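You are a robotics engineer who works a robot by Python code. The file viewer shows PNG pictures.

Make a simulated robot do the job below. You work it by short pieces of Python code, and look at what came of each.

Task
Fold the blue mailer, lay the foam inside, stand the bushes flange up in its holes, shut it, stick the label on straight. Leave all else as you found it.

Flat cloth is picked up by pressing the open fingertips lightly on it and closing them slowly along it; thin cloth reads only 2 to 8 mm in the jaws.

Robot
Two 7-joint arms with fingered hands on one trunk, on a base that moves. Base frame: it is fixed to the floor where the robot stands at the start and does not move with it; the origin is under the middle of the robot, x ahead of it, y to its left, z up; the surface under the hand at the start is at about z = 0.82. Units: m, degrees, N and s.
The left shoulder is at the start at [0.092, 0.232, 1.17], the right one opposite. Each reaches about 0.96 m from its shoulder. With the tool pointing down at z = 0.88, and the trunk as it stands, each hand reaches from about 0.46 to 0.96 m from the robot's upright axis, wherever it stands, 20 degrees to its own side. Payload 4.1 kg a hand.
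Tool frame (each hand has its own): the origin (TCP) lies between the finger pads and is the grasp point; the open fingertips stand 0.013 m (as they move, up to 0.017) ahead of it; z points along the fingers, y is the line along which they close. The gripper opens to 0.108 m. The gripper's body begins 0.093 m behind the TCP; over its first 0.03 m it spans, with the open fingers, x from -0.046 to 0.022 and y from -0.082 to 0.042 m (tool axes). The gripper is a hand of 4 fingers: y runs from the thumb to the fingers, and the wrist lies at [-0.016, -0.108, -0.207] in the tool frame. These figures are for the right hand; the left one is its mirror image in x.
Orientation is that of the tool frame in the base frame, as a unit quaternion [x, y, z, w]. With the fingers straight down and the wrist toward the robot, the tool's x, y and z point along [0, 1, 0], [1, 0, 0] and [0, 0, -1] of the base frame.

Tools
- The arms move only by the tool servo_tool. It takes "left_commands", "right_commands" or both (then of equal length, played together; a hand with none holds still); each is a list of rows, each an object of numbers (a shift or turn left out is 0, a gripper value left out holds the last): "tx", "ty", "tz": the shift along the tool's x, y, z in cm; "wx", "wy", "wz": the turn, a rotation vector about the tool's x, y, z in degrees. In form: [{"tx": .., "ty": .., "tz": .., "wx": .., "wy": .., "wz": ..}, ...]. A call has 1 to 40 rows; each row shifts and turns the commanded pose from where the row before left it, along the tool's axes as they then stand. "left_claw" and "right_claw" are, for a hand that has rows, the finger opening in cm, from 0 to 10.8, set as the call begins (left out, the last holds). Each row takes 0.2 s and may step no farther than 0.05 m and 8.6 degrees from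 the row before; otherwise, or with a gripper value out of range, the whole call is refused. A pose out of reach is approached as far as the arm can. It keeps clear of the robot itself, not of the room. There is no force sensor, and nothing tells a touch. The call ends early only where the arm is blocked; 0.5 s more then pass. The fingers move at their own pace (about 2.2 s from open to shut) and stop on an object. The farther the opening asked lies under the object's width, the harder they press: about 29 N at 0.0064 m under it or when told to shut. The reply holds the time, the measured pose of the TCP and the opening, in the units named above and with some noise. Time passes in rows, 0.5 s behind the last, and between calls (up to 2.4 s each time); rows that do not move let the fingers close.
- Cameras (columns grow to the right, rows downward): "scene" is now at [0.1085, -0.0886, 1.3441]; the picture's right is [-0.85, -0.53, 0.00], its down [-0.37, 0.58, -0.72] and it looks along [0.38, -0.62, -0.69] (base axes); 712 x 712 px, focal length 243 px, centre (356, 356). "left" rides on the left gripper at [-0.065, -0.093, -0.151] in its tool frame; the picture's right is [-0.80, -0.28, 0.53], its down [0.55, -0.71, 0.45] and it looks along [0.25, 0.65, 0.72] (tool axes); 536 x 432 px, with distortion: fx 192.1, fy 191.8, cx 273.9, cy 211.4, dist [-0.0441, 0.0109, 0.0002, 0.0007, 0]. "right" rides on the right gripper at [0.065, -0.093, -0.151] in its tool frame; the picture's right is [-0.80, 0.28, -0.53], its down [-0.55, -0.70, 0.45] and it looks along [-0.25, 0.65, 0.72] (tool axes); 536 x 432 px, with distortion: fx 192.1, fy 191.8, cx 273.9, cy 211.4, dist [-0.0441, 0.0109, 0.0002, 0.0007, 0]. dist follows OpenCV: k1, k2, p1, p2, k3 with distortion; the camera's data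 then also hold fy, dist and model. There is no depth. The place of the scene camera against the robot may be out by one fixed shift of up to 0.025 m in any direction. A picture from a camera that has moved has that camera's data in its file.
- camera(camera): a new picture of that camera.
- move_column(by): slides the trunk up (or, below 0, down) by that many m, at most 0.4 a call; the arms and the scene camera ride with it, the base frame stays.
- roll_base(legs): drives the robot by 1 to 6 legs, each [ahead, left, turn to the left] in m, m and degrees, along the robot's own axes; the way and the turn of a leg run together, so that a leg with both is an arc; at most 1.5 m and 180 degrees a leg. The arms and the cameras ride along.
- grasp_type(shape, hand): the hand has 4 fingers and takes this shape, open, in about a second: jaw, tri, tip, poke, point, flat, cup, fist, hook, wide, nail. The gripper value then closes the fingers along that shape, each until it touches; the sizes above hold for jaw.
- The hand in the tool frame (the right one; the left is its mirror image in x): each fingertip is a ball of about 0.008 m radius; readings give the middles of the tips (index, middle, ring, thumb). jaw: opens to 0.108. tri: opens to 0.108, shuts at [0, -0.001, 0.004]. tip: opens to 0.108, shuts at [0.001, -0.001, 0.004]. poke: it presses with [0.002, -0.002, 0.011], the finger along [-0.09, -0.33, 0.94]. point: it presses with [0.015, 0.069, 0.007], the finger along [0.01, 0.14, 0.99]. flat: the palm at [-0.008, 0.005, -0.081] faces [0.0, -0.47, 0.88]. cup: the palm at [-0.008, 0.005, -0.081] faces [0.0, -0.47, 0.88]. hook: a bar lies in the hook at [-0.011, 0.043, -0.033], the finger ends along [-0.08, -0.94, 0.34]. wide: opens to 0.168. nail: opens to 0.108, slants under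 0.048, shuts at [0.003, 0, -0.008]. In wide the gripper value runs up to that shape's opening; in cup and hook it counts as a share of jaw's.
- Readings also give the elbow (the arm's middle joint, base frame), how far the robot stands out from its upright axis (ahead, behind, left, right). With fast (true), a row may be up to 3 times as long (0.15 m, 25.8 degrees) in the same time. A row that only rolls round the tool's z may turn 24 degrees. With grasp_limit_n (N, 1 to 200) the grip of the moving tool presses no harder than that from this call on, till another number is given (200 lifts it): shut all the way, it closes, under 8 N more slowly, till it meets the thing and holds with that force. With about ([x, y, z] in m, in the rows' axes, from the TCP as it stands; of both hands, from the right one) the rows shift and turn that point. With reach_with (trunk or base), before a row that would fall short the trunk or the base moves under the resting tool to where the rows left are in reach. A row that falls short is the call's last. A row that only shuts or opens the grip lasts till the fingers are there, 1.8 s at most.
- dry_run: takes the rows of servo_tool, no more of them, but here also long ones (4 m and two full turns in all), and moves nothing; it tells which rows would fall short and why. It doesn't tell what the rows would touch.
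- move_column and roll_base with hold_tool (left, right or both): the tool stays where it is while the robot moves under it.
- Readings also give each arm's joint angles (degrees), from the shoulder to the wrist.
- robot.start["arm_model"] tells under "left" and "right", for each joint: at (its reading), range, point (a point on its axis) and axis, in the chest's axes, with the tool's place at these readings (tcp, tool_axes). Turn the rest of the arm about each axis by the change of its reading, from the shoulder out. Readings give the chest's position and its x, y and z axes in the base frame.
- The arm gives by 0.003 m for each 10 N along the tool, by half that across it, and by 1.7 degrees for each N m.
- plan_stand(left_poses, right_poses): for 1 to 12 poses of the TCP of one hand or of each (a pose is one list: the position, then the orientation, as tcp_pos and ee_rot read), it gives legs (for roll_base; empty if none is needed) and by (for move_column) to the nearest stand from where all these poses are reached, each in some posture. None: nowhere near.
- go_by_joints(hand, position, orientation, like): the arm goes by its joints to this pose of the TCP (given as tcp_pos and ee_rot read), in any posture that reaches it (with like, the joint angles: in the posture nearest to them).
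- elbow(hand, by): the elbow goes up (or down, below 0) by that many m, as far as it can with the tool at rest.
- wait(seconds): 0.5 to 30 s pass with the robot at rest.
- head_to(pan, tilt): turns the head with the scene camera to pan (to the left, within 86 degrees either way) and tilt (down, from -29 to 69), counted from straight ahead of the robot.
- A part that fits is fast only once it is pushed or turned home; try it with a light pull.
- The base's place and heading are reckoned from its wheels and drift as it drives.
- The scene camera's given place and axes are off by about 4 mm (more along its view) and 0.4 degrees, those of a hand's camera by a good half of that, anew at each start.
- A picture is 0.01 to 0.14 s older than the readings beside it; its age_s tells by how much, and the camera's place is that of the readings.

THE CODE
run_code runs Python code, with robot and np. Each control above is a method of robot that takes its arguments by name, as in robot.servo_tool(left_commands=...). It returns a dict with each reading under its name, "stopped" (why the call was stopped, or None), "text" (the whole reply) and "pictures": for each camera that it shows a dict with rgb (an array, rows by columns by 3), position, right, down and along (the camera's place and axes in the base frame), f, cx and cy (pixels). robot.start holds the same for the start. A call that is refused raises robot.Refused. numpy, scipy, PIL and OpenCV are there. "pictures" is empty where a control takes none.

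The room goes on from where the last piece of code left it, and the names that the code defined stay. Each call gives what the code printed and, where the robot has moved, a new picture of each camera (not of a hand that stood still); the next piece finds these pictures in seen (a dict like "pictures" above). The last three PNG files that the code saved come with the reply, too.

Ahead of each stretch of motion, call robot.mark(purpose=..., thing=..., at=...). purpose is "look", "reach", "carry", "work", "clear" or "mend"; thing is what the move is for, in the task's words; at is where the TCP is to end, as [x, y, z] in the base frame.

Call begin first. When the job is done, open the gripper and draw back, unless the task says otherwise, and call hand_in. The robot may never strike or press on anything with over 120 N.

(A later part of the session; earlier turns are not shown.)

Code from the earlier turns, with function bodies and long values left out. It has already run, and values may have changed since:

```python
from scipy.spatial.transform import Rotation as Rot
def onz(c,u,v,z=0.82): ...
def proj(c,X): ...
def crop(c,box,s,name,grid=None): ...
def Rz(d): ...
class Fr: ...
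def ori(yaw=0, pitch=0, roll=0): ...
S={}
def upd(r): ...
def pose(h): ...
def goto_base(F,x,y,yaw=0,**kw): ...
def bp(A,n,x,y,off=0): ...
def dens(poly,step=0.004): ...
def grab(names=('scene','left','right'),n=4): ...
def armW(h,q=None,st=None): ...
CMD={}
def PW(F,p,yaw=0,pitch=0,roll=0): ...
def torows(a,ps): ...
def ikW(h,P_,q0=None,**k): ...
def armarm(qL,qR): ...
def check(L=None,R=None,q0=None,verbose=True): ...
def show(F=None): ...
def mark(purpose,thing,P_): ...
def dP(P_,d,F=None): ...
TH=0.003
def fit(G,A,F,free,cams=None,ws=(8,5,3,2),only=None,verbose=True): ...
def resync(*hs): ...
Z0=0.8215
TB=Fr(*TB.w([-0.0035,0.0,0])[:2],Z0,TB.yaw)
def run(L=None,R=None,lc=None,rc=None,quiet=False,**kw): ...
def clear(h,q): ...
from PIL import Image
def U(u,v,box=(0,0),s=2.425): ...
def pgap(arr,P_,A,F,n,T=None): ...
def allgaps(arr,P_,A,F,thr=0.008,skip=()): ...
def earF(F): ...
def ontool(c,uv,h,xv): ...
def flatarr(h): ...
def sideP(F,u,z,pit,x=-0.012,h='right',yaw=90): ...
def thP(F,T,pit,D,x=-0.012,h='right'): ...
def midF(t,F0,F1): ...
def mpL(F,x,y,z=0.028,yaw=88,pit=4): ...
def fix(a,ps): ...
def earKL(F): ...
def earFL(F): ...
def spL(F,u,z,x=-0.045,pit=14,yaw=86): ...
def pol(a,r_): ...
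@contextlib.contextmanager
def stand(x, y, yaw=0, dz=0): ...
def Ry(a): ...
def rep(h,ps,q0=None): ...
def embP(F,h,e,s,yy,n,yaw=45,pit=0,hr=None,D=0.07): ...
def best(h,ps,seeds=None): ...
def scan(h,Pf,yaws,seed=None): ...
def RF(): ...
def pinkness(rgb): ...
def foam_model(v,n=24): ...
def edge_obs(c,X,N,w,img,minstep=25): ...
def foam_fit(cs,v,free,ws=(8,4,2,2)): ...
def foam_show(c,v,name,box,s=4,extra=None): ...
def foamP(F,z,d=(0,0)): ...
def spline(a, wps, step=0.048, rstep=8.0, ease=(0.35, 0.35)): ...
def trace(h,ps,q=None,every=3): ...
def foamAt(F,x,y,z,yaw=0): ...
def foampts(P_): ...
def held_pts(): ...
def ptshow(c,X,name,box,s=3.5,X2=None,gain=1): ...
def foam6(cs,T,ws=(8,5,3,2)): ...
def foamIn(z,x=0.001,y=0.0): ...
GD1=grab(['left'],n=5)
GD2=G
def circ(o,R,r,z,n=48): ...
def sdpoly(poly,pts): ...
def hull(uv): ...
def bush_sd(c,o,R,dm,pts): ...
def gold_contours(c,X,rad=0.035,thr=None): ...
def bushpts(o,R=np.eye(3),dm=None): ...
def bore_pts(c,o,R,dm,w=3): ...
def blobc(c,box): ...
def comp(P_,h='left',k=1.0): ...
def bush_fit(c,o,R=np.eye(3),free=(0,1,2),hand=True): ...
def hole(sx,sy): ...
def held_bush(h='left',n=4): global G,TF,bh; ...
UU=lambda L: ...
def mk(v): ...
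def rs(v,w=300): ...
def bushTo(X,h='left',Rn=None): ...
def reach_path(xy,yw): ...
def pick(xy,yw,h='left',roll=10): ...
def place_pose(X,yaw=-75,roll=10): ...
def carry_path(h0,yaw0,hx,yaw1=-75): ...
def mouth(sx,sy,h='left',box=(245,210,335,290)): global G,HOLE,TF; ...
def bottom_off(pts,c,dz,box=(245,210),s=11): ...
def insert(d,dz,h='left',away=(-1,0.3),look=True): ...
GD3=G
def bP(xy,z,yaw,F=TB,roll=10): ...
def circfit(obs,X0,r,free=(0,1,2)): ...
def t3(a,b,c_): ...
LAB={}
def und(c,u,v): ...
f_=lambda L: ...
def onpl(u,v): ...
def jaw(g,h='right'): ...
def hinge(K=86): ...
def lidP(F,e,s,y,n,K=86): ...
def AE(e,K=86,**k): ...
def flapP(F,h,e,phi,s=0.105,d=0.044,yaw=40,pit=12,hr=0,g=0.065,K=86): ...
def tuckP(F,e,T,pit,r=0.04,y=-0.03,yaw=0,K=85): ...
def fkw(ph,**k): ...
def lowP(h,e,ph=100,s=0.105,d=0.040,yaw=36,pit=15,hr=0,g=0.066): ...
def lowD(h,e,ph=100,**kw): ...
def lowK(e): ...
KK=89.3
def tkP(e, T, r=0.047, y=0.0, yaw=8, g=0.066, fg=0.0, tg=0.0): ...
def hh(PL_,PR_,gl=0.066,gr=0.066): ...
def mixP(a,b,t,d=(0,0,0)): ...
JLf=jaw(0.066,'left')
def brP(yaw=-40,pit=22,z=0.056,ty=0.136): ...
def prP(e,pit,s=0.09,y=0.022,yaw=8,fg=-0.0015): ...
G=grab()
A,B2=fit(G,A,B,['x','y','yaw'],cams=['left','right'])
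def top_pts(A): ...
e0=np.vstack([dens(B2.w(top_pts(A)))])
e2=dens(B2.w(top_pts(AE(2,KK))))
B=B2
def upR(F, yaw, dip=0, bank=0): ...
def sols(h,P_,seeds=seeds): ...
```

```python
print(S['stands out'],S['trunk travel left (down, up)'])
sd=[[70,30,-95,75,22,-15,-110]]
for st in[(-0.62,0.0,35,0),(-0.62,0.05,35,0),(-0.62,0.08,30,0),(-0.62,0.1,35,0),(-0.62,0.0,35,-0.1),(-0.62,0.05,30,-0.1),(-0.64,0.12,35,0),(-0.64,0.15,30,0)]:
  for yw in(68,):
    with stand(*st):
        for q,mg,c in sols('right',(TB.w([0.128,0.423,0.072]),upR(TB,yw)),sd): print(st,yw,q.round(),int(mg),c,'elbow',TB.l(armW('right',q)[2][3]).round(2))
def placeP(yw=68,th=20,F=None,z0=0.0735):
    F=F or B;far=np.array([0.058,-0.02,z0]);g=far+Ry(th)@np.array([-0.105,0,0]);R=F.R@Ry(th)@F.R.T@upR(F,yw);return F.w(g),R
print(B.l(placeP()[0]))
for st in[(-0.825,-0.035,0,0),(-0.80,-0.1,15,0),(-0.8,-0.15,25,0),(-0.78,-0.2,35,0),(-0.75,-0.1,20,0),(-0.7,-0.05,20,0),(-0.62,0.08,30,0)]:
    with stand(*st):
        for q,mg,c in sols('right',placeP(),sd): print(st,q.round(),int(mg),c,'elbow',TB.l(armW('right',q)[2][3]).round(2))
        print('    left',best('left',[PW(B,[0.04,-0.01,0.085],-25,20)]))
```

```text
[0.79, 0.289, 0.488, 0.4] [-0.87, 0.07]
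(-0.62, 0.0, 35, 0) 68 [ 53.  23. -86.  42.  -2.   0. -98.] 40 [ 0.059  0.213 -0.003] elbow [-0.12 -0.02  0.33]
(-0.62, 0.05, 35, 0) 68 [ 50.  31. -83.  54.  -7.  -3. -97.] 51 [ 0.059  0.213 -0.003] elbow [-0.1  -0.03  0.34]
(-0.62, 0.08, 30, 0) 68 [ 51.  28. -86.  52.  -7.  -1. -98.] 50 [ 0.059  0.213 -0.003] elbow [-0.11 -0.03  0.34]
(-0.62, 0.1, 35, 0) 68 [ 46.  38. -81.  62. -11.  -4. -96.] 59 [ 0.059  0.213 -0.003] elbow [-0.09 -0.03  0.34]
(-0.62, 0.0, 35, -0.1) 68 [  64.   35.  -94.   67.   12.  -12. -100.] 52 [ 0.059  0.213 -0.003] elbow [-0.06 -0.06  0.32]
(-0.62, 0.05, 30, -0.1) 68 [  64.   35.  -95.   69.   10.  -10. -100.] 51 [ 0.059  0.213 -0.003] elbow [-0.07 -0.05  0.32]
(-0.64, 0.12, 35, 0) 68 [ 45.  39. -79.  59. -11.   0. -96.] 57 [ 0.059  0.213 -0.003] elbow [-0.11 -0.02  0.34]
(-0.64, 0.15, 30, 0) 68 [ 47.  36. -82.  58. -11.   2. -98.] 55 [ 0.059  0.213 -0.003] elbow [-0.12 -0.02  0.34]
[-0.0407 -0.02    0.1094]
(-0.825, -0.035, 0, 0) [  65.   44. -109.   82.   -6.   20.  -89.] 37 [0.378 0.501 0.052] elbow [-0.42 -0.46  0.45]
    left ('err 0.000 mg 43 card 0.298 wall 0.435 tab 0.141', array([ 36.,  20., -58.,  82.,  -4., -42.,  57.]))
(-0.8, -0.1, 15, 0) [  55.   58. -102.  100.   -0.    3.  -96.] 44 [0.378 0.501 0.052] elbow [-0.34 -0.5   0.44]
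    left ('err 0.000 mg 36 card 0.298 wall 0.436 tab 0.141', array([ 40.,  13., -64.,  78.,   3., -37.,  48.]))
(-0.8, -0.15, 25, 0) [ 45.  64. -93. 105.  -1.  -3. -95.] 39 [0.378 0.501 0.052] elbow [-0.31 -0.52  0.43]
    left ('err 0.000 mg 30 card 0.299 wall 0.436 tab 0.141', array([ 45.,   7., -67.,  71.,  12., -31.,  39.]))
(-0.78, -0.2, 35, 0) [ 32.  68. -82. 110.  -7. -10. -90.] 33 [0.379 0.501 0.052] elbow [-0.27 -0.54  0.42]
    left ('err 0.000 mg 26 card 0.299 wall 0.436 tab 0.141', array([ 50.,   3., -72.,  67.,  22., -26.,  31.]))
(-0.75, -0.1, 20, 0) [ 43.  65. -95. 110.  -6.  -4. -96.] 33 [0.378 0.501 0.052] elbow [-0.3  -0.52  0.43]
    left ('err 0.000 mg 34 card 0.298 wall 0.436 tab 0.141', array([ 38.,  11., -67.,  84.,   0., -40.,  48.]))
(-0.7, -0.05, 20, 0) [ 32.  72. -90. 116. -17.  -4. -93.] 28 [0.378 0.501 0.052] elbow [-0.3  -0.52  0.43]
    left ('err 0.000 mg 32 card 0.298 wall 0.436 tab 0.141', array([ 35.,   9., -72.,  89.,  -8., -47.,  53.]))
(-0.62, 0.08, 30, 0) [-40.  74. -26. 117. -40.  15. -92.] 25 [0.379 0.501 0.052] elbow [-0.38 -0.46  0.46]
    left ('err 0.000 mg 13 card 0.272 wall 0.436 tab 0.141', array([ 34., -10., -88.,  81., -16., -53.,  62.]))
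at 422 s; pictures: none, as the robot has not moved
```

```python
for st in[(-0.62,0.0,25,-0.08),(-0.62,-0.03,30,-0.08),(-0.62,0.0,30,-0.05),(-0.62,0.03,25,-0.05),(-0.62,0.05,20,-0.08),(-0.62,0.03,30,0),(-0.65,0.03,25,-0.12),(-0.62,0.0,20,-0.15)]:
    with stand(*st):
        print(st,'pick',[(q.round().tolist(),int(mg)) for q,mg,c in sols('right',(TB.w([0.128,0.423,0.072]),upR(TB,66)),sd)])
        print('     place',[(q.round().tolist(),int(mg),TB.l(armW('right',q)[2][3]).round(2).tolist()) for q,mg,c in sols('right',placeP(66),sd)])
        for yw in(-30,-60): print('     left',yw,best('left',[PW(B,[0.04,-0.01,0.085],yw,20)]))
```

```text
(-0.62, 0.0, 25, -0.08) pick [([68.0, 17.0, -101.0, 49.0, 18.0, -5.0, -102.0], 39)]
     place [([9.0, 90.0, -73.0, 134.0, -45.0, -8.0, -70.0], 10, [-0.26, -0.52, 0.44])]
     left -30 ('err 0.000 mg 29 card 0.229 wall 0.435 tab 0.134', array([ 39.,   6., -79., 106.,  -3., -61.,  53.]))
     left -60 ('err 0.000 mg 36 card 0.202 wall 0.434 tab 0.141', array([ 50.,  13., -78., 105.,  33., -39.,  21.]))
(-0.62, -0.03, 30, -0.08) pick [([67.0, 20.0, -99.0, 50.0, 18.0, -7.0, -102.0], 42)]
     place [([6.0, 90.0, -74.0, 136.0, -47.0, -14.0, -67.0], 8, [-0.23, -0.52, 0.44])]
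     left -30 ('err 0.000 mg 29 card 0.248 wall 0.435 tab 0.141', array([ 40.,   6., -80., 105.,   0., -58.,  49.]))
     left -60 ('err 0.000 mg 36 card 0.206 wall 0.434 tab 0.141', array([ 53.,  13., -80., 104.,  39., -36.,  16.]))
(-0.62, 0.0, 30, -0.05) pick [([62.0, 22.0, -95.0, 50.0, 9.0, -6.0, -100.0], 44)]
     place [([-15.0, 86.0, -52.0, 129.0, -54.0, -4.0, -64.0], 15, [-0.28, -0.51, 0.44])]
     left -30 ('err 0.000 mg 25 card 0.256 wall 0.435 tab 0.141', array([ 38.,   2., -82.,  99.,  -4., -55.,  50.]))
     left -60 ('err 0.000 mg 31 card 0.206 wall 0.434 tab 0.141', array([ 50.,   8., -81.,  98.,  36., -35.,  16.]))
(-0.62, 0.03, 25, -0.05) pick [([63.0, 19.0, -97.0, 49.0, 9.0, -4.0, -100.0], 41)]
     place [([-12.0, 86.0, -53.0, 128.0, -46.0, 1.0, -74.0], 16, [-0.31, -0.51, 0.44])]
     left -30 ('err 0.000 mg 25 card 0.239 wall 0.435 tab 0.141', array([ 37.,   2., -81.,  98.,  -7., -58.,  54.]))
     left -60 ('err 0.000 mg 32 card 0.206 wall 0.434 tab 0.141', array([ 47.,   9., -80.,  99.,  29., -37.,  21.]))
(-0.62, 0.05, 20, -0.08) pick [([68.0, 17.0, -102.0, 53.0, 15.0, -4.0, -101.0], 40)]
     place [([0.0, 91.0, -61.0, 130.0, -41.0, 3.0, -75.0], 13, [-0.33, -0.5, 0.44])]
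     left -30 ('err 0.000 mg 27 card 0.202 wall 0.435 tab 0.116', array([ 40.,   4., -80., 103.,  -7., -65.,  58.]))
     left -60 ('err 0.000 mg 34 card 0.182 wall 0.433 tab 0.141', array([ 48.,  11., -77., 104.,  25., -42.,  27.]))
(-0.62, 0.03, 30, 0) pick [([54.0, 20.0, -88.0, 43.0, -2.0, -1.0, -98.0], 40)]
     place [([-28.0, 76.0, -40.0, 120.0, -48.0, 4.0, -79.0], 23, [-0.33, -0.5, 0.45])]
     left -30 ('err 0.000 mg 20 card 0.277 wall 0.435 tab 0.141', array([ 33.,  -3., -84.,  88., -10., -48.,  52.]))
     left -60 ('err 0.000 mg 26 card 0.206 wall 0.434 tab 0.141', array([ 46.,   3., -83.,  89.,  33., -31.,  13.]))
(-0.65, 0.03, 25, -0.12) pick [([72.0, 24.0, -104.0, 56.0, 22.0, -4.0, -102.0], 43)]
     place [([-15.0, 96.0, -41.0, 133.0, -43.0, 5.0, -67.0], 11, [-0.33, -0.51, 0.44])]
     left -30 ('err 0.000 mg 25 card 0.212 wall 0.435 tab 0.125', array([ 50.,   2., -80., 102.,   2., -63.,  59.]))
     left -60 ('err 0.000 mg 32 card 0.194 wall 0.434 tab 0.141', array([ 57.,   9., -78., 101.,  36., -39.,  25.]))
(-0.62, 0.0, 20, -0.15) pick [([79.0, 15.0, -107.0, 56.0, 32.0, -7.0, -107.0], 37)]
     place [([45.0, 96.0, -104.0, 143.0, -33.0, -9.0, -75.0], 1, [-0.27, -0.52, 0.43])]
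     left -30 ('err 0.000 mg 28 card 0.183 wall 0.435 tab 0.065', array([ 36.,   5., -69., 116.,  -0., -74.,  44.]))
     left -60 ('err 0.000 mg 29 card 0.164 wall 0.433 tab 0.118', array([ 54.,  20., -74., 115.,  32., -46.,  30.]))
at 422 s; pictures: none, as the robot has not moved
```

```python
Lp=PW(B,[-0.11,0.26,0.18],-28,24)
wl=[dP(CMD['left'],(0.008,0.004,0.012)),dP(CMD['left'],(0.008,0.02,0.06)),(B.w([0.0,0.19,0.15]),mixP(CMD['left'],Lp,0.5)[1]),Lp]
Ls=spline(CMD['left'],wl,step=0.04,rstep=7,ease=(0.25,0.35))
Rup=(dP(CMD['right'],(0.0,-0.015,0.075))[0],B.R@Ry(-6)@ori(8))
Rs=spline(CMD['right'],[dP(CMD['right'],(0,0,0.012)),Rup],step=0.02,rstep=5,ease=(0.25,0.4))
print([allgaps(JLf,p,A,B,thr=0.006) for p in Ls]);check(Ls,Rs)
```

```text
[{}, {}, {}, {}, {}, {}, {}, {}, {}, {}]
left n 10 err 0.000 margin 19 card 0.136 wall 0.410 table 0.107 q [  6.  62. -40. 125.   4. -32.  52.]
right n 6 err 0.000 margin 34 card 0.331 wall 0.499 table 0.138 q [ 49.  31. -74. 110.  13. -80.  80.]
arm-arm 0.079 at 0
at 422 s; pictures: none, as the robot has not moved
```

```python
mark('clear','mailer',Rs[-1]);run(Ls,Rs)
G=grab();A,B2=fit(G,A,B,['x','y','yaw'],cams=['left','right'])
e0=dens(B2.w(top_pts(AE(0,KK))-[0,0,0.0015]));e2=dens(B2.w(top_pts(AE(5,KK))-[0,0,0.0015]))
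for k in('left','right'):
    uv=proj(G[k],B2.w(np.array([[x,y,z] for x in(-.09,.08) for y in(-.125,.125) for z in(0,.08)])));b=(int(max(0,uv[:,0].min()-8)),int(max(0,uv[:,1].min()-8)),int(min(536,uv[:,0].max()+8)),int(min(432,uv[:,1].max()+8)))
    ptshow(G[k],e0,k[0]+'.png',b,round(1100/max(b[2]-b[0],b[3]-b[1]),1),X2=e2,gain=1.4)
```

```text
left jaw gap 0.0675 tcp [-0.1089  0.2602  0.1803] err mm [1.1 0.2 0.3] rot [-0.1  0.3  0.1] q [7, 62, -41, 124, 2, -31, 54] card 0.195
right jaw gap 0.0661 tcp [-0.0595 -0.0069  0.1603] err mm [-1.   0.7  0.6] rot [-0.1 -0.   0.2] q [49, 31, -74, 110, 12, -80, 80] card 0.363
{'left': (251, 0.62), 'right': (153, 0.37)} pose [-0.1565 -0.0373  0.    ] 0.3 z 0.8215 {'K': 89.3, 'lid': 90.7, 'dR': 90.0, 'eKR': 90.0, 'eKL': 90.0, 'T': 88.0, 'dL': 90.0, 'F': 84.0, 'eFL': 90.0, 'eFR': 90.0, 'oR': 89.0, 'rollR': 180.0, 'oL': 90.0, 'sL': 41.4, 'iL': 0.0, 'rollL': 180.0}
at 425 s; pictures: scene, right, left, l.png, r.png
```

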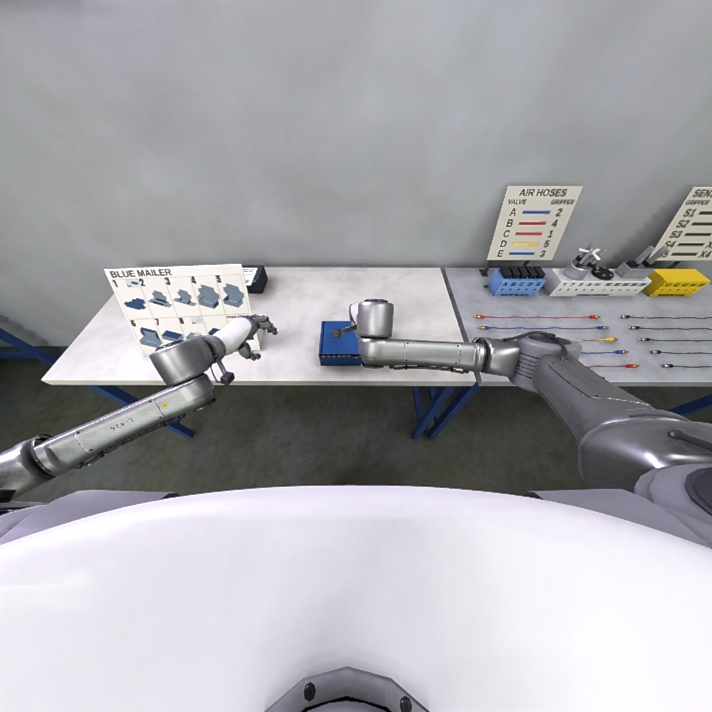

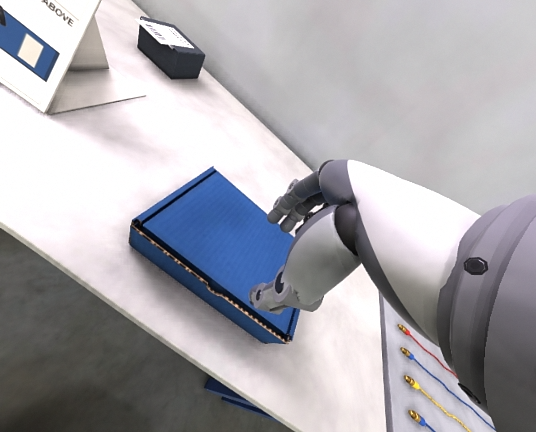

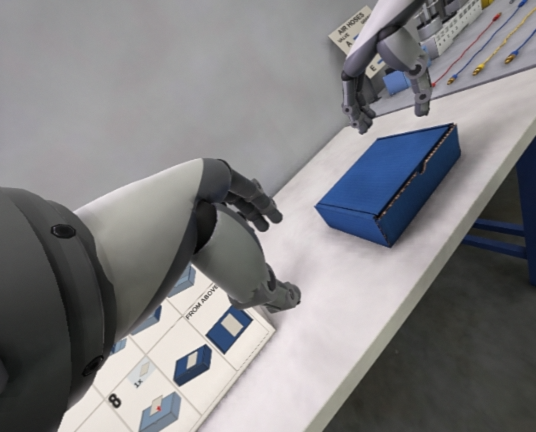

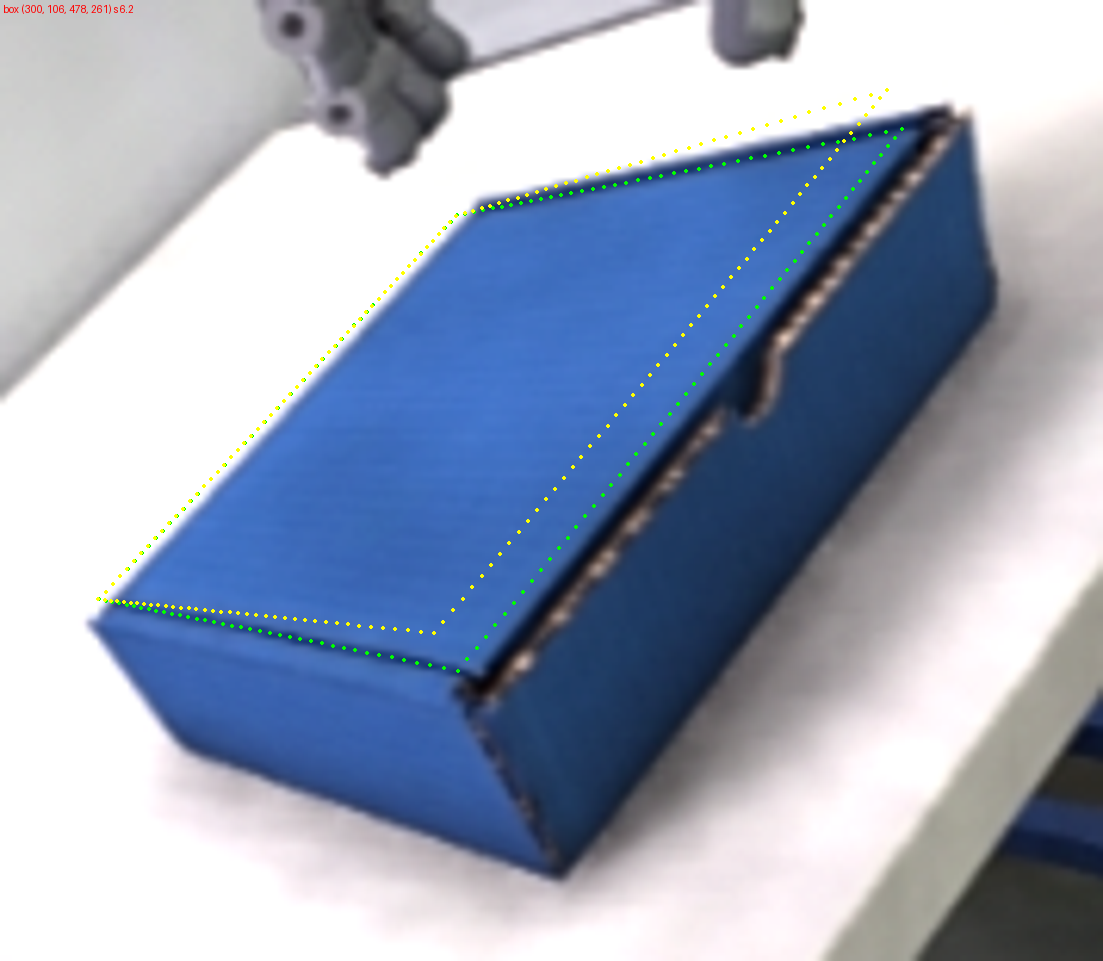

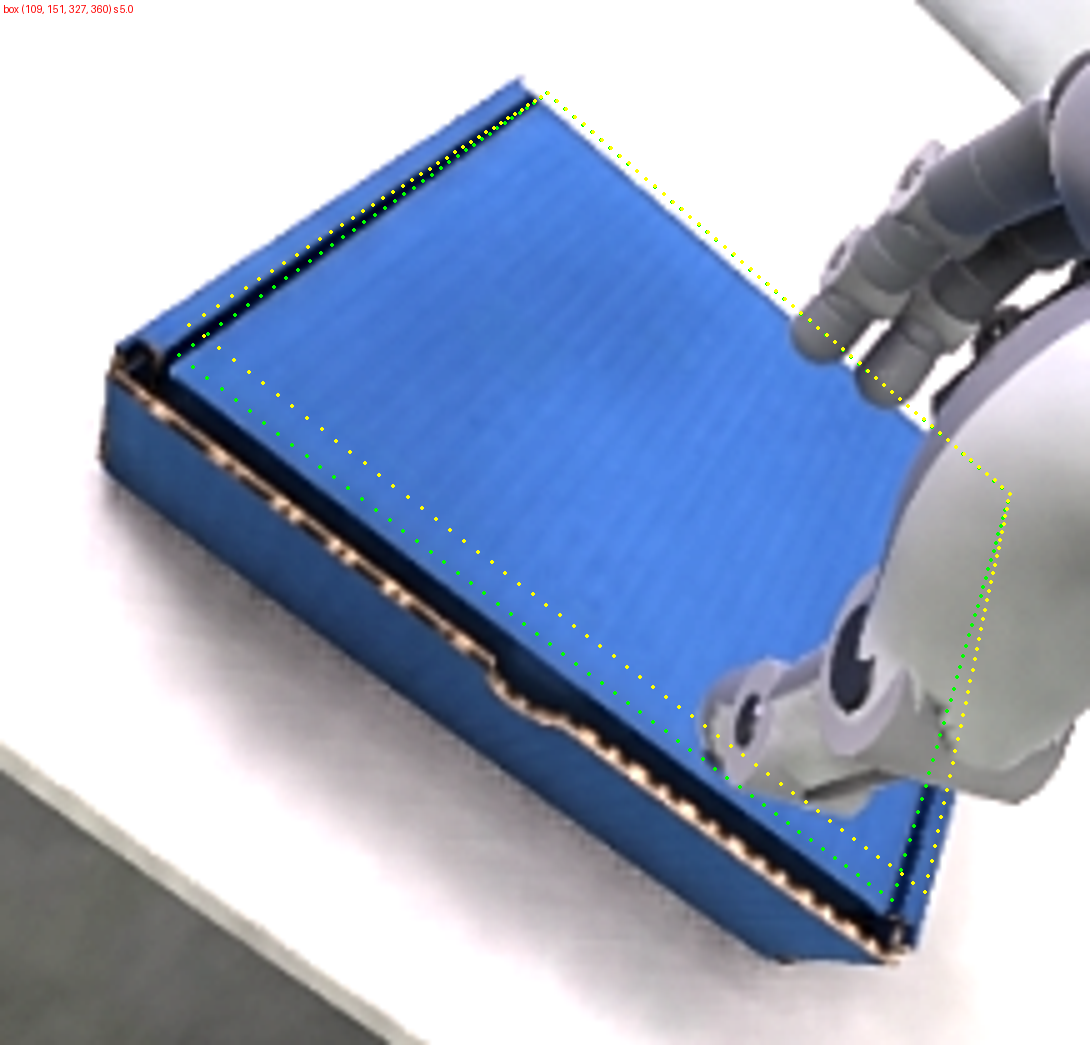

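```python
B=B2;GC=grab(('left',),8)['left']
import cv2
o=np.array([-0.155,0.312,0])+[-0.005,-0.007,0];e1=np.array([-0.0323,0.418,0]);e2=np.array([0.145,0.012,0.261]);e1/=np.linalg.norm(e1);e2/=np.linalg.norm(e2)
aa,bb=np.meshgrid(np.arange(0.28,-0.02,-0.00022),np.arange(0.16,-0.01,-0.00022))
X=TB.w((o+aa[...,None]*e1+bb[...,None]*e2).reshape(-1,3));uv=proj(GC,X).reshape(*aa.shape,2).astype(np.float32)
im=cv2.remap(np.clip(GC['rgb']*1.3,0,255).astype(np.uint8),uv[...,0],uv[...,1],cv2.INTER_CUBIC);Image.fromarray(im).save('c.png');print(im.shape)
crop(G['right'],(120,0,220,90),10,'d.png')
```

```text
(773, 1364, 3)
at 425 s; pictures: c.png, d.png
```

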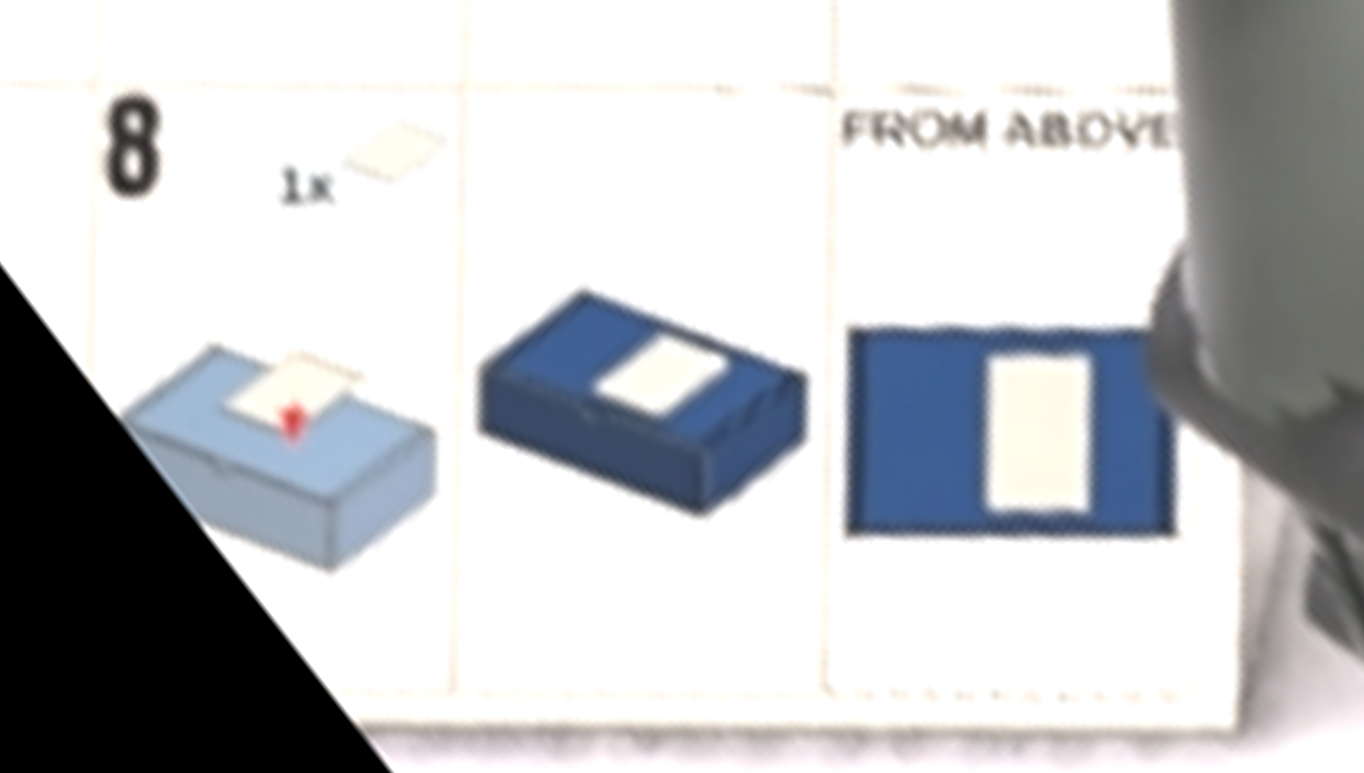

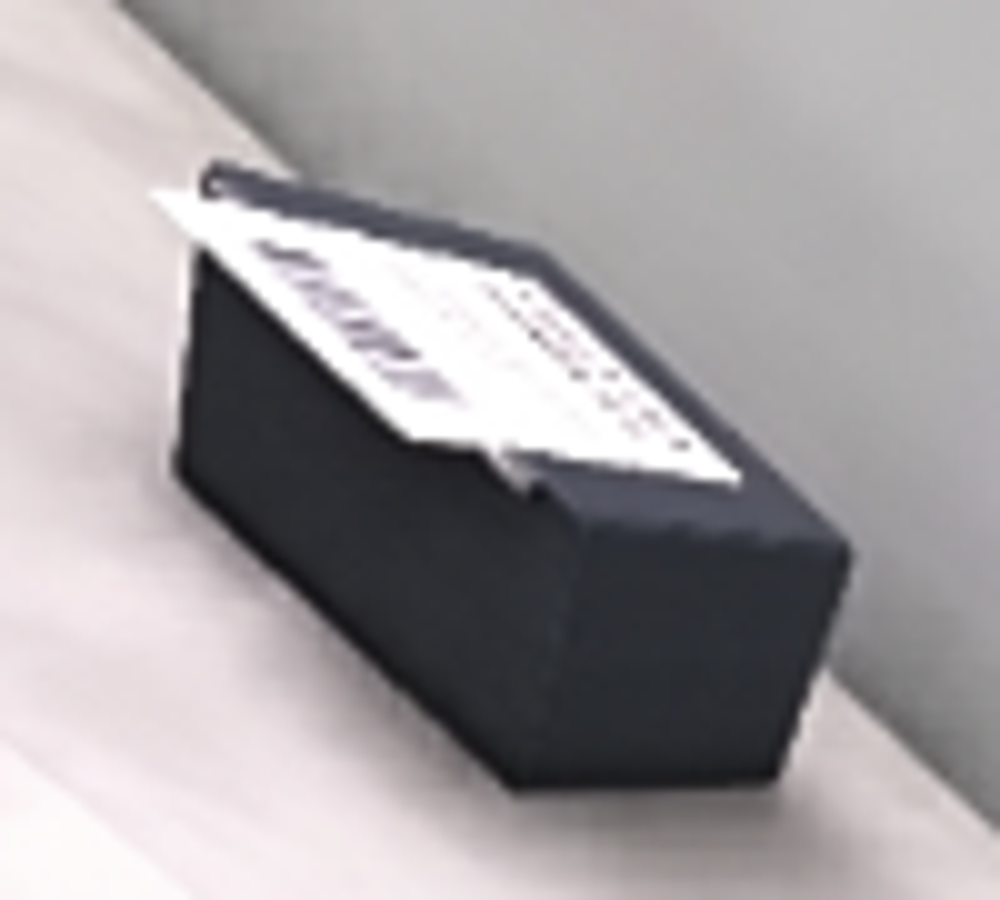

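```python
ST=(-0.62,0.06,30)
YW=66
pre_w=(TB.w([0.128-0.13*np.cos(np.radians(YW)),0.423-0.13*np.sin(np.radians(YW)),0.18]),upR(TB,YW,dip=0))
with stand(*ST):
    qpre=sols('right',pre_w,sd)[0][0];print(qpre.round(),clear('right',qpre),clear('left',S['left_joint angles']),armarm(S['left_joint angles'],qpre))
q0=np.array(S['right_joint angles']);off=pose('right')[0]-armW('right')[0]
def jpath(h,qs):
    o=[]
    for a,b in zip(qs[:-1],qs[1:]):
        for t in np.linspace(0,1,9)[1:]:
            p,R,_,_=armW(h,a+(b-a)*t);o.append((p+off,R))
    return o
W=jpath('right',[q0,qpre]);print([B.l(p[0]).round(3).tolist() for p in W])
Rs=spline(CMD['right'],W,step=0.045,rstep=8.2);print(len(Rs))
print([round(float(min(pgap(jaw(0.108,'right'),p,A,B,n)[0] for n in('lid','sR','F'))),3) for p in Rs]);check([CMD['left']]*len(Rs),Rs);q=trace('right',Rs)
print(robot.dry_run(right_commands=torows(CMD['right'],Rs))['text'][:400])
for t in np.linspace(0,1,6):
    with stand(-0.825+0.205*t,-0.035+0.095*t,30*t): print(t,np.round(clear('right',q),3),np.round(clear('left',S['left_joint angles']),3),TB.l(armW('right',q)[0]).round(2))
```

```text
[ 53.  53. -88.  97.  -2. -21. -98.] (np.float64(0.07710070693263091), np.float64(0.2722797298613116), np.float64(0.10433563348466551)) (np.float64(0.15807328224899203), np.float64(0.5994780134035691), np.float64(0.23452569270406945)) 0.3749535701113662
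[[-0.043, -0.036, 0.152], [-0.022, -0.062, 0.148], [0.001, -0.086, 0.149], [0.023, -0.105, 0.154], [0.042, -0.119, 0.162], [0.055, -0.127, 0.171], [0.059, -0.132, 0.177], [0.054, -0.136, 0.18]]
26
[0.076, 0.072, 0.068, 0.066, 0.064, 0.063, 0.059, 0.056, 0.053, 0.049, 0.046, 0.044, 0.041, 0.039, 0.038, 0.036, 0.035, 0.034, 0.033, 0.032, 0.031, 0.031, 0.033, 0.034, 0.033, 0.032]
left n 26 err 0.000 margin 19 card 0.195 wall 0.598 table 0.234 q [  8.  64. -44. 124.  -1. -30.  59.]
right n 26 err 0.000 margin 34 card 0.352 wall 0.459 table 0.104 q [  69.   53. -110.   90.  -34.  -17.  -52.]
arm-arm 0.181 at 0
0 [-0.21 -0.05  0.16] e 0.000 mg 34 [0.362 0.514 0.212] elbow [-0.44 -0.41  0.34] [ 50.  32. -75. 110.  12. -79.  77.]
3 [-0.2  -0.07  0.15] e 0.000 mg 35 [0.354 0.51  0.204] elbow [-0.43 -0.42  0.38] [ 54.  36. -82. 109.  11. -71.  62.]
6 [-0.18 -0.1   0.15] e 0.000 mg 37 [0.352 0.508 0.191] elbow [-0.42 -0.44  0.41] [ 59.  40. -89. 107.   9. -62.  45.]
9 [-0.15 -0.12  0.15] e 0.000 mg 39 [0.359 0.5   0.174] elbow [-0.42 -0.45  0.43] [ 63.  42. -95. 105.   6. -54.  28.]
12 [-0.13 -0.14  0.15] e 0.000 mg 41 [0.374 0.494 0.156] elbow [-0.42 -0.46  0.45] [  66.   45. -101.  103.    1.  -46.   11.]
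15 [-0.11 -0.16  0.16] e 0.000 mg 41 [0.397 0.476 0.138] elbow [-0.42 -0.47  0.47] [  68.   47. -106.  100.   -6.  -39.   -6.]
18 [-0.1  -0.16  0.17] e 0.000 mg 38 [0.427 0.464 0.122] elbow [-0.42 -0.47  0.48] [  69.   49. -109.   97.  -13.  -32.  -22.]
21 [-0.1  -0.17  0.18] e 0.000 mg 36 [0.455 0.459 0.11 ] elbow [-0.42 -0.48  0.49] [  70.   51. -111.   94.  -22.  -25.  -37.]
24 [-0.1  -0.17  0.18] e 0.000 mg 36 [0.475 0.462 0.105] elbow [-0.43 -0.5   0.49] [  69.   53. -111.   91.  -33.  -19.  -49.]
25 [-0.1  -0.17  0.18] e 0.000 mg 37 [0.478 0.463 0.104] elbow [-0.43 -0.5   0.49] [  69.   53. -110.   90.  -34.  -17.  -52.]
every row is in reach
right fingertips at the last pose, as now bent (base frame): [[0.303, -0.749, 0.961], [0.296, -0.733, 0.962], [0.285, -0.718, 0.961], [0.297, -0.739, 1.043]]
0.0 [0.476 0.463 0.104] [0.195 0.598 0.234] [-0.1  -0.17  0.18]
0.2 [0.383 0.411 0.104] [0.166 0.588 0.234] [-0.05 -0.07  0.18]
0.4 [0.292 0.368 0.104] [0.157 0.583 0.233] [-0.01  0.02  0.18]
0.6000000000000001 [0.207 0.332 0.104] [0.153 0.584 0.234] [0.03 0.12 0.18]
0.8 [0.132 0.305 0.104] [0.153 0.589 0.234] [0.05 0.21 0.18]
1.0 [0.077 0.272 0.104] [0.158 0.599 0.235] [0.07 0.3  0.18]
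at 425 s; pictures: scene
```

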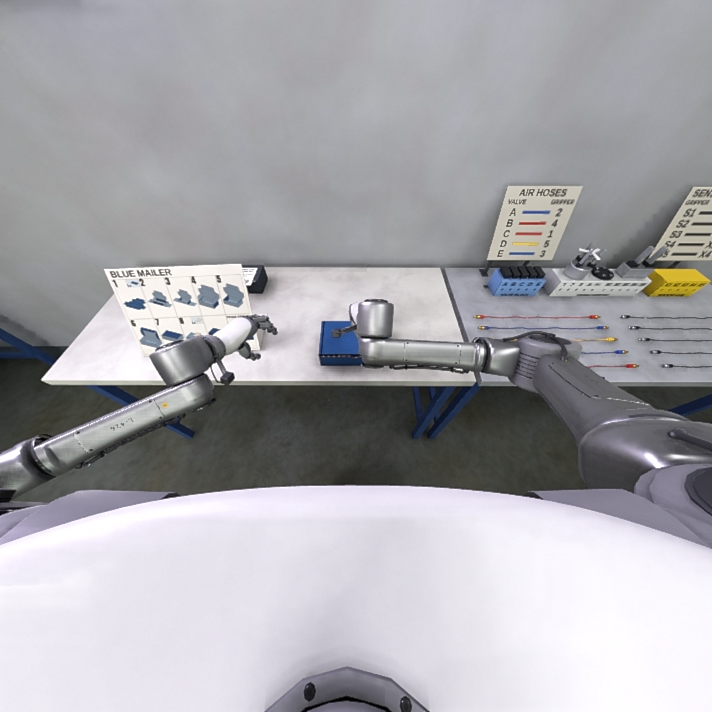

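```python
mark('reach','label',pre_w)
upd(robot.grasp_type(shape='tip',hand='right'));resync('right')
Rs=spline(CMD['right'],W,step=0.045,rstep=8.2)
run(None,Rs,rc=3.4)
print(np.round(S['right_fingertips'],4))
q=np.array(S['right_joint angles'])
for t in np.linspace(0,1,6):
    with stand(-0.825+0.205*t,-0.035+0.095*t,30*t): print(t,np.round(clear('right',q),3))
Gb=grab(('left','right'));crop(Gb['left'],(300,0,536,260),4,'l.png')
```

```text
left jaw gap 0.0675 tcp [-0.1149  0.2563  0.18  ] err mm [-0.3  0.1 -0. ] rot [-0.1  0.3  0.1] q [7, 62, -41, 125, 2, -31, 54] card 0.195
right tip gap 0.0335 tcp [ 0.055  -0.1357  0.1775] err mm [ 0.6  0.  -2.4] rot [ 0.1 -0.   0. ] q [80, 49, -126, 87, -51, -21, -23] card 0.478
[[-0.0002  0.0238  0.0037]
 [-0.0097 -0.0036 -0.0508]
 [-0.0284 -0.0068 -0.0598]
 [-0.0023 -0.0262  0.0037]]
0.0 [0.476 0.462 0.102]
0.2 [0.383 0.411 0.102]
0.4 [0.292 0.367 0.102]
0.6000000000000001 [0.207 0.332 0.102]
0.8 [0.133 0.304 0.102]
1.0 [0.078 0.272 0.102]
at 432 s; pictures: scene, right, l.png
```

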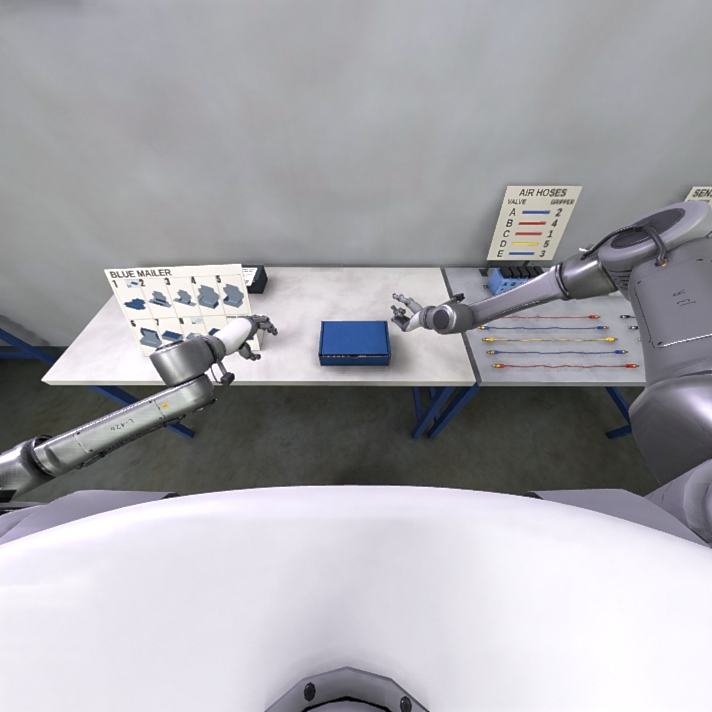

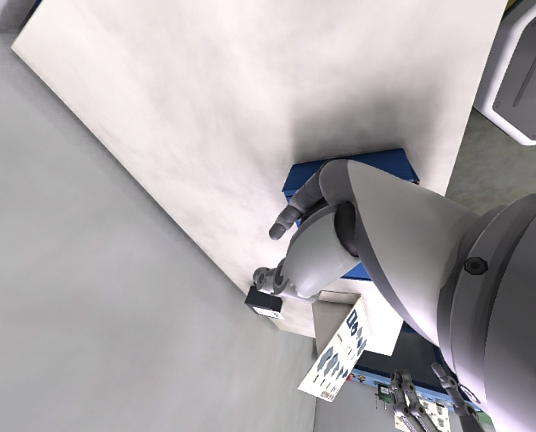

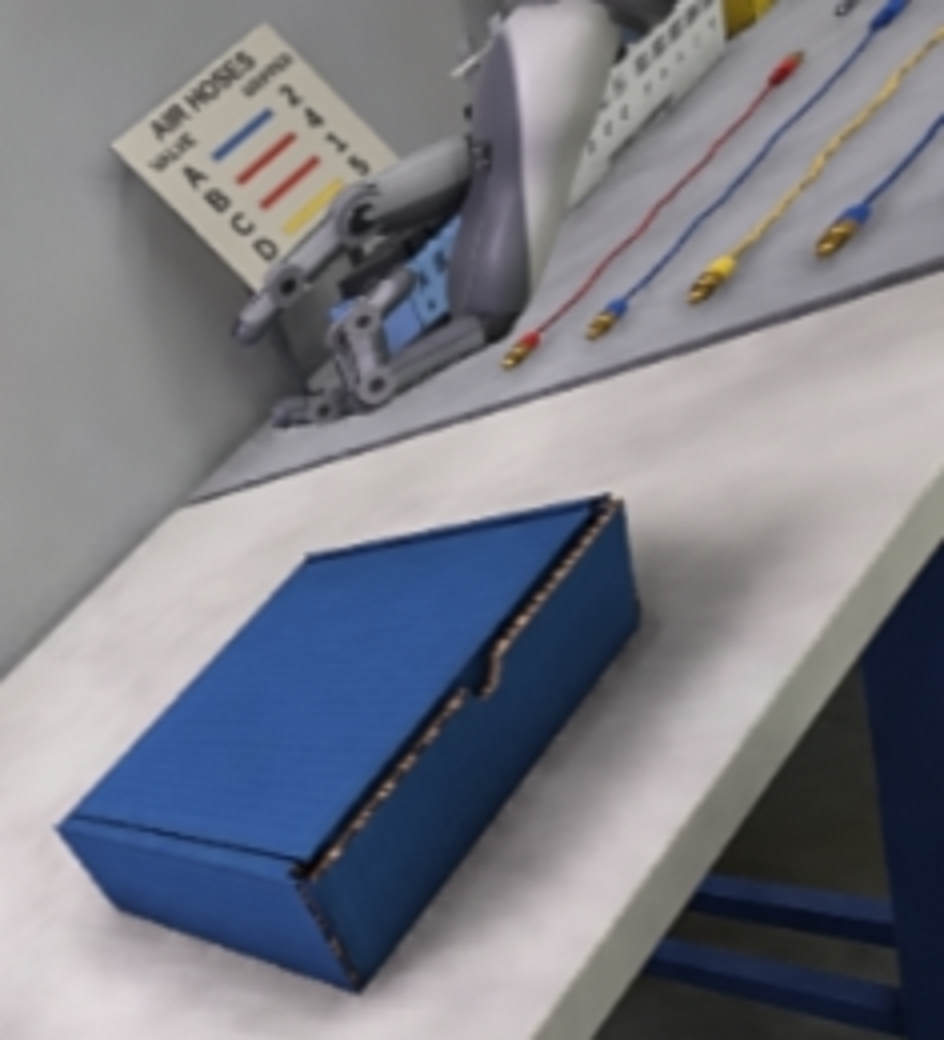

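```python
Gb=grab();Ab,Bb=fit(Gb,A,B,['x','y','yaw'],cams=['left','scene']);CB0=Gb
mark('reach','label',pre_w)
r=goto_base(TB,*ST);print(r['stopped'],TB.l([*S['robot x, y, heading'][:2],Z0]),S['robot x, y, heading'][2]-TB.yaw);resync();show(TB)
G=grab();GP1=G
Lc=np.array([LAB[k][0] for k in('FL','FR','RR','RL')]);Lc[:,2]=0.072
for k,w in(('scene',40),('right',70)):
    uv=proj(G[k],TB.w(np.array([[0.19,0.43,0.05]])))[0];print(k,uv,TB.l(G[k]['position']).round(3));b=(int(uv[0]-w),int(uv[1]-w),int(uv[0]+w),int(uv[1]+w))
    ptshow(G[k],TB.w(Lc),k[0]+'.png',b,round(560/w))
```

```text
{'left': (254, 0.76), 'scene': (377, 0.5)} pose [-0.1566 -0.0362  0.    ] 0.51 z 0.8215 {'K': 89.3, 'lid': 90.7, 'dR': 90.0, 'eKR': 90.0, 'eKL': 90.0, 'T': 88.0, 'dL': 90.0, 'F': 84.0, 'eFL': 90.0, 'eFR': 90.0, 'oR': 89.0, 'rollR': 180.0, 'oL': 90.0, 'sL': 41.4, 'iL': 0.0, 'rollL': 180.0}
None [-0.6159  0.0581  0.    ] 30.174973233008632
left jaw gap 0.0675 tcp [-0.2711  0.558   0.1812] err mm [ 0.4 -0.1  0.1] rot [0. 0. 0.] q [7, 62, -41, 124, 2, -31, 54] card 0.159
right tip gap 0.0335 tcp [0.076  0.3105 0.1773] err mm [0.4 1.1 0.1] rot [0. 0. 0.] q [80, 49, -126, 87, -51, -21, -23] card 0.075
scene [376.1473 299.0478] [-0.509  0.12   0.738]
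right [223.613  204.4722] [0.075 0.145 0.27 ]
at 435 s; pictures: scene, right, left, s.png, r.png
```

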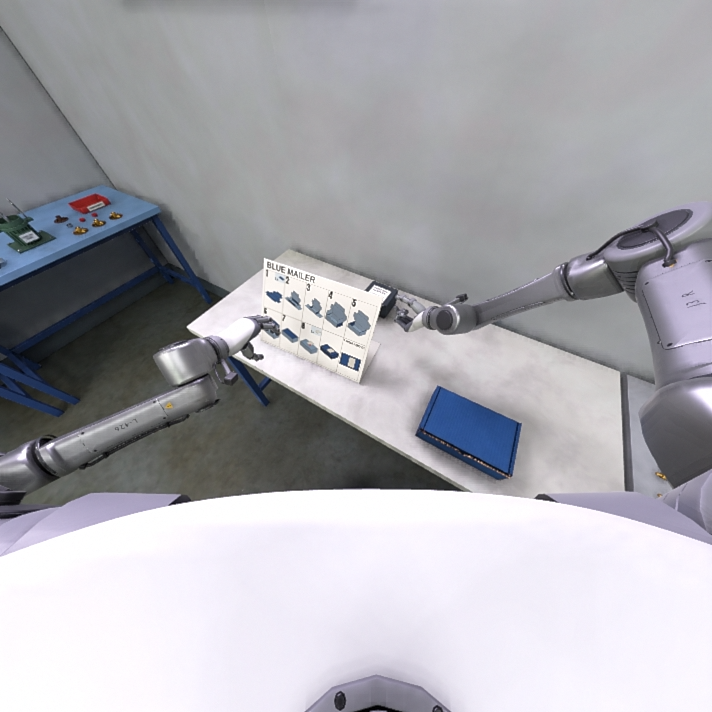

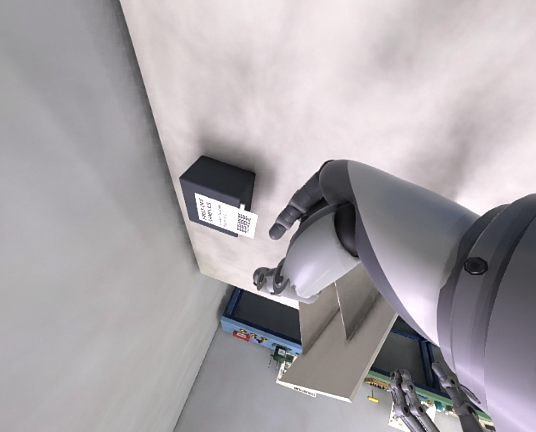

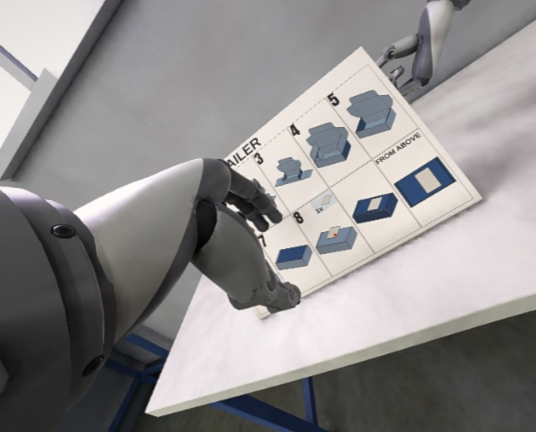

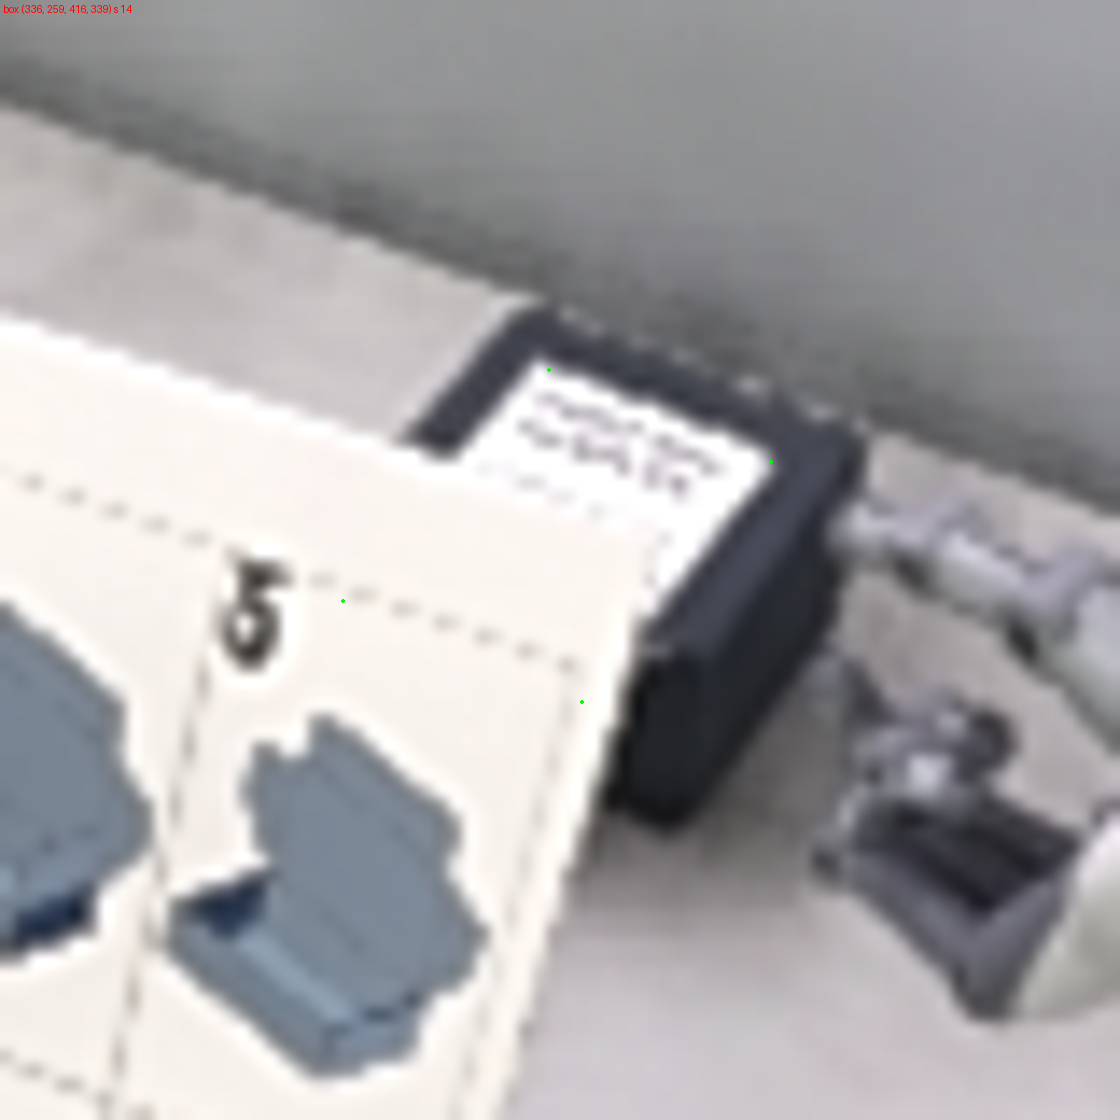

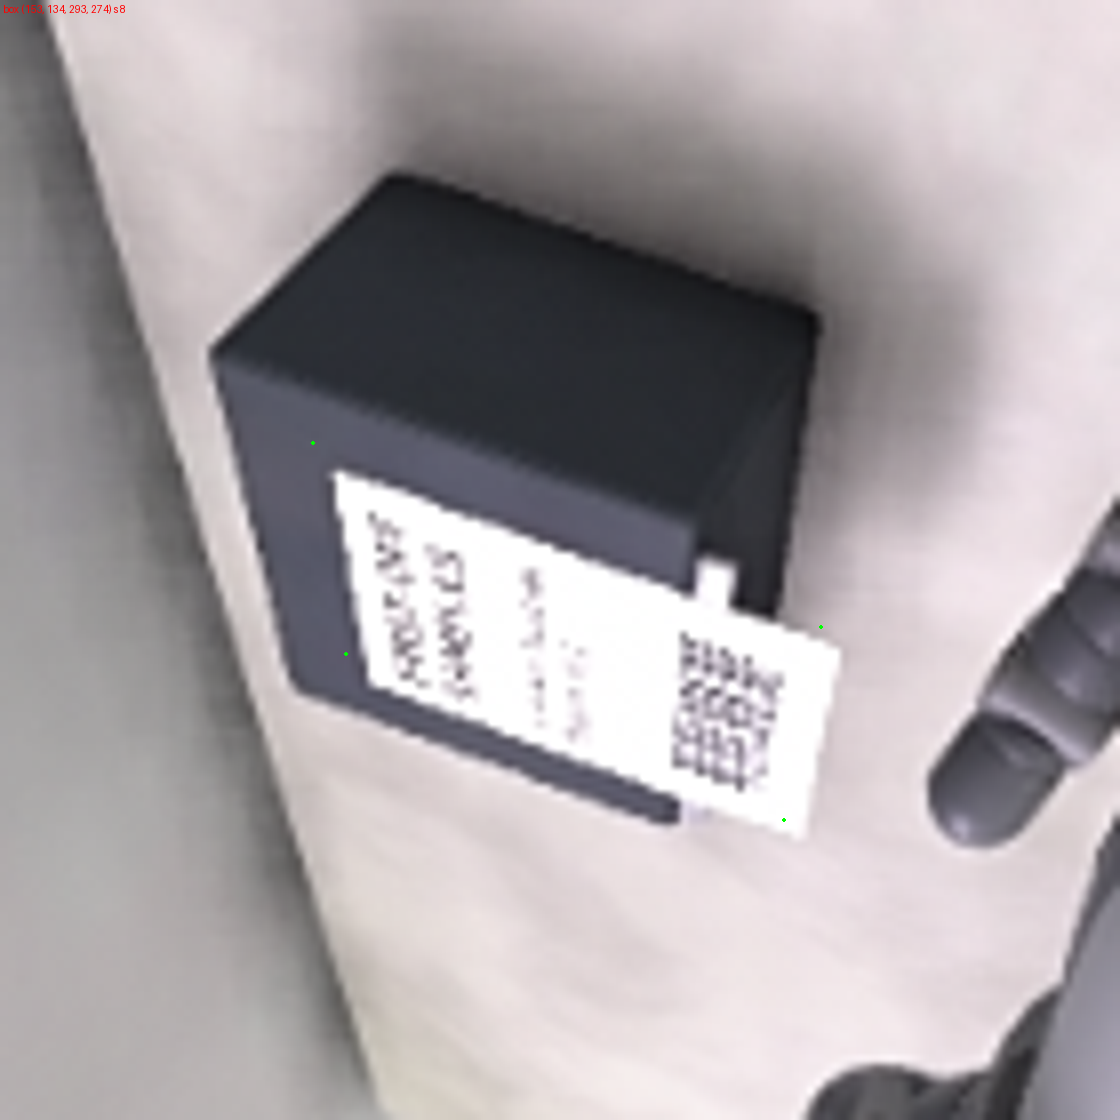

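```python
c=G['right'];bx=(153,134,293,274)
px1=dict(FR=(842,649),FL=(806,840),RR=(333,470),RL=(371,683),peelR=(738,563),bodyFR=(697,523),bodyRR=(209,352),botFR=(822,318),botRR=(393,172))
for k,(u,v) in px1.items():
    z=0 if 'bot' in k else 0.0715 if len(k)==2 else 0.070
    print(k,TB.l(onz(c,*U(u,v,bx,8),Z0+z)).round(4))
cardtop=np.array([[-0.01,0.324,0.261],[-0.155,0.312,0],[-0.042,0.742,0.261]])
ptshow(G['right'],TB.w(cardtop),'r.png',(240,260,440,420),5);ptshow(G['left'],TB.w(cardtop),'l.png',(300,0,536,240),4)
```

```text
FR [0.1166 0.3976 0.0715]
FL [0.1172 0.475  0.0715]
RR [0.2339 0.397  0.0715]
RL [0.2354 0.4746 0.0715]
peelR [0.1415 0.3838 0.07  ]
bodyFR [0.1508 0.3762 0.07  ]
bodyRR [0.2599 0.3753 0.07  ]
botFR [0.1499 0.3744 0.    ]
botRR [0.2581 0.3732 0.    ]
at 435 s; pictures: r.png, l.png
```

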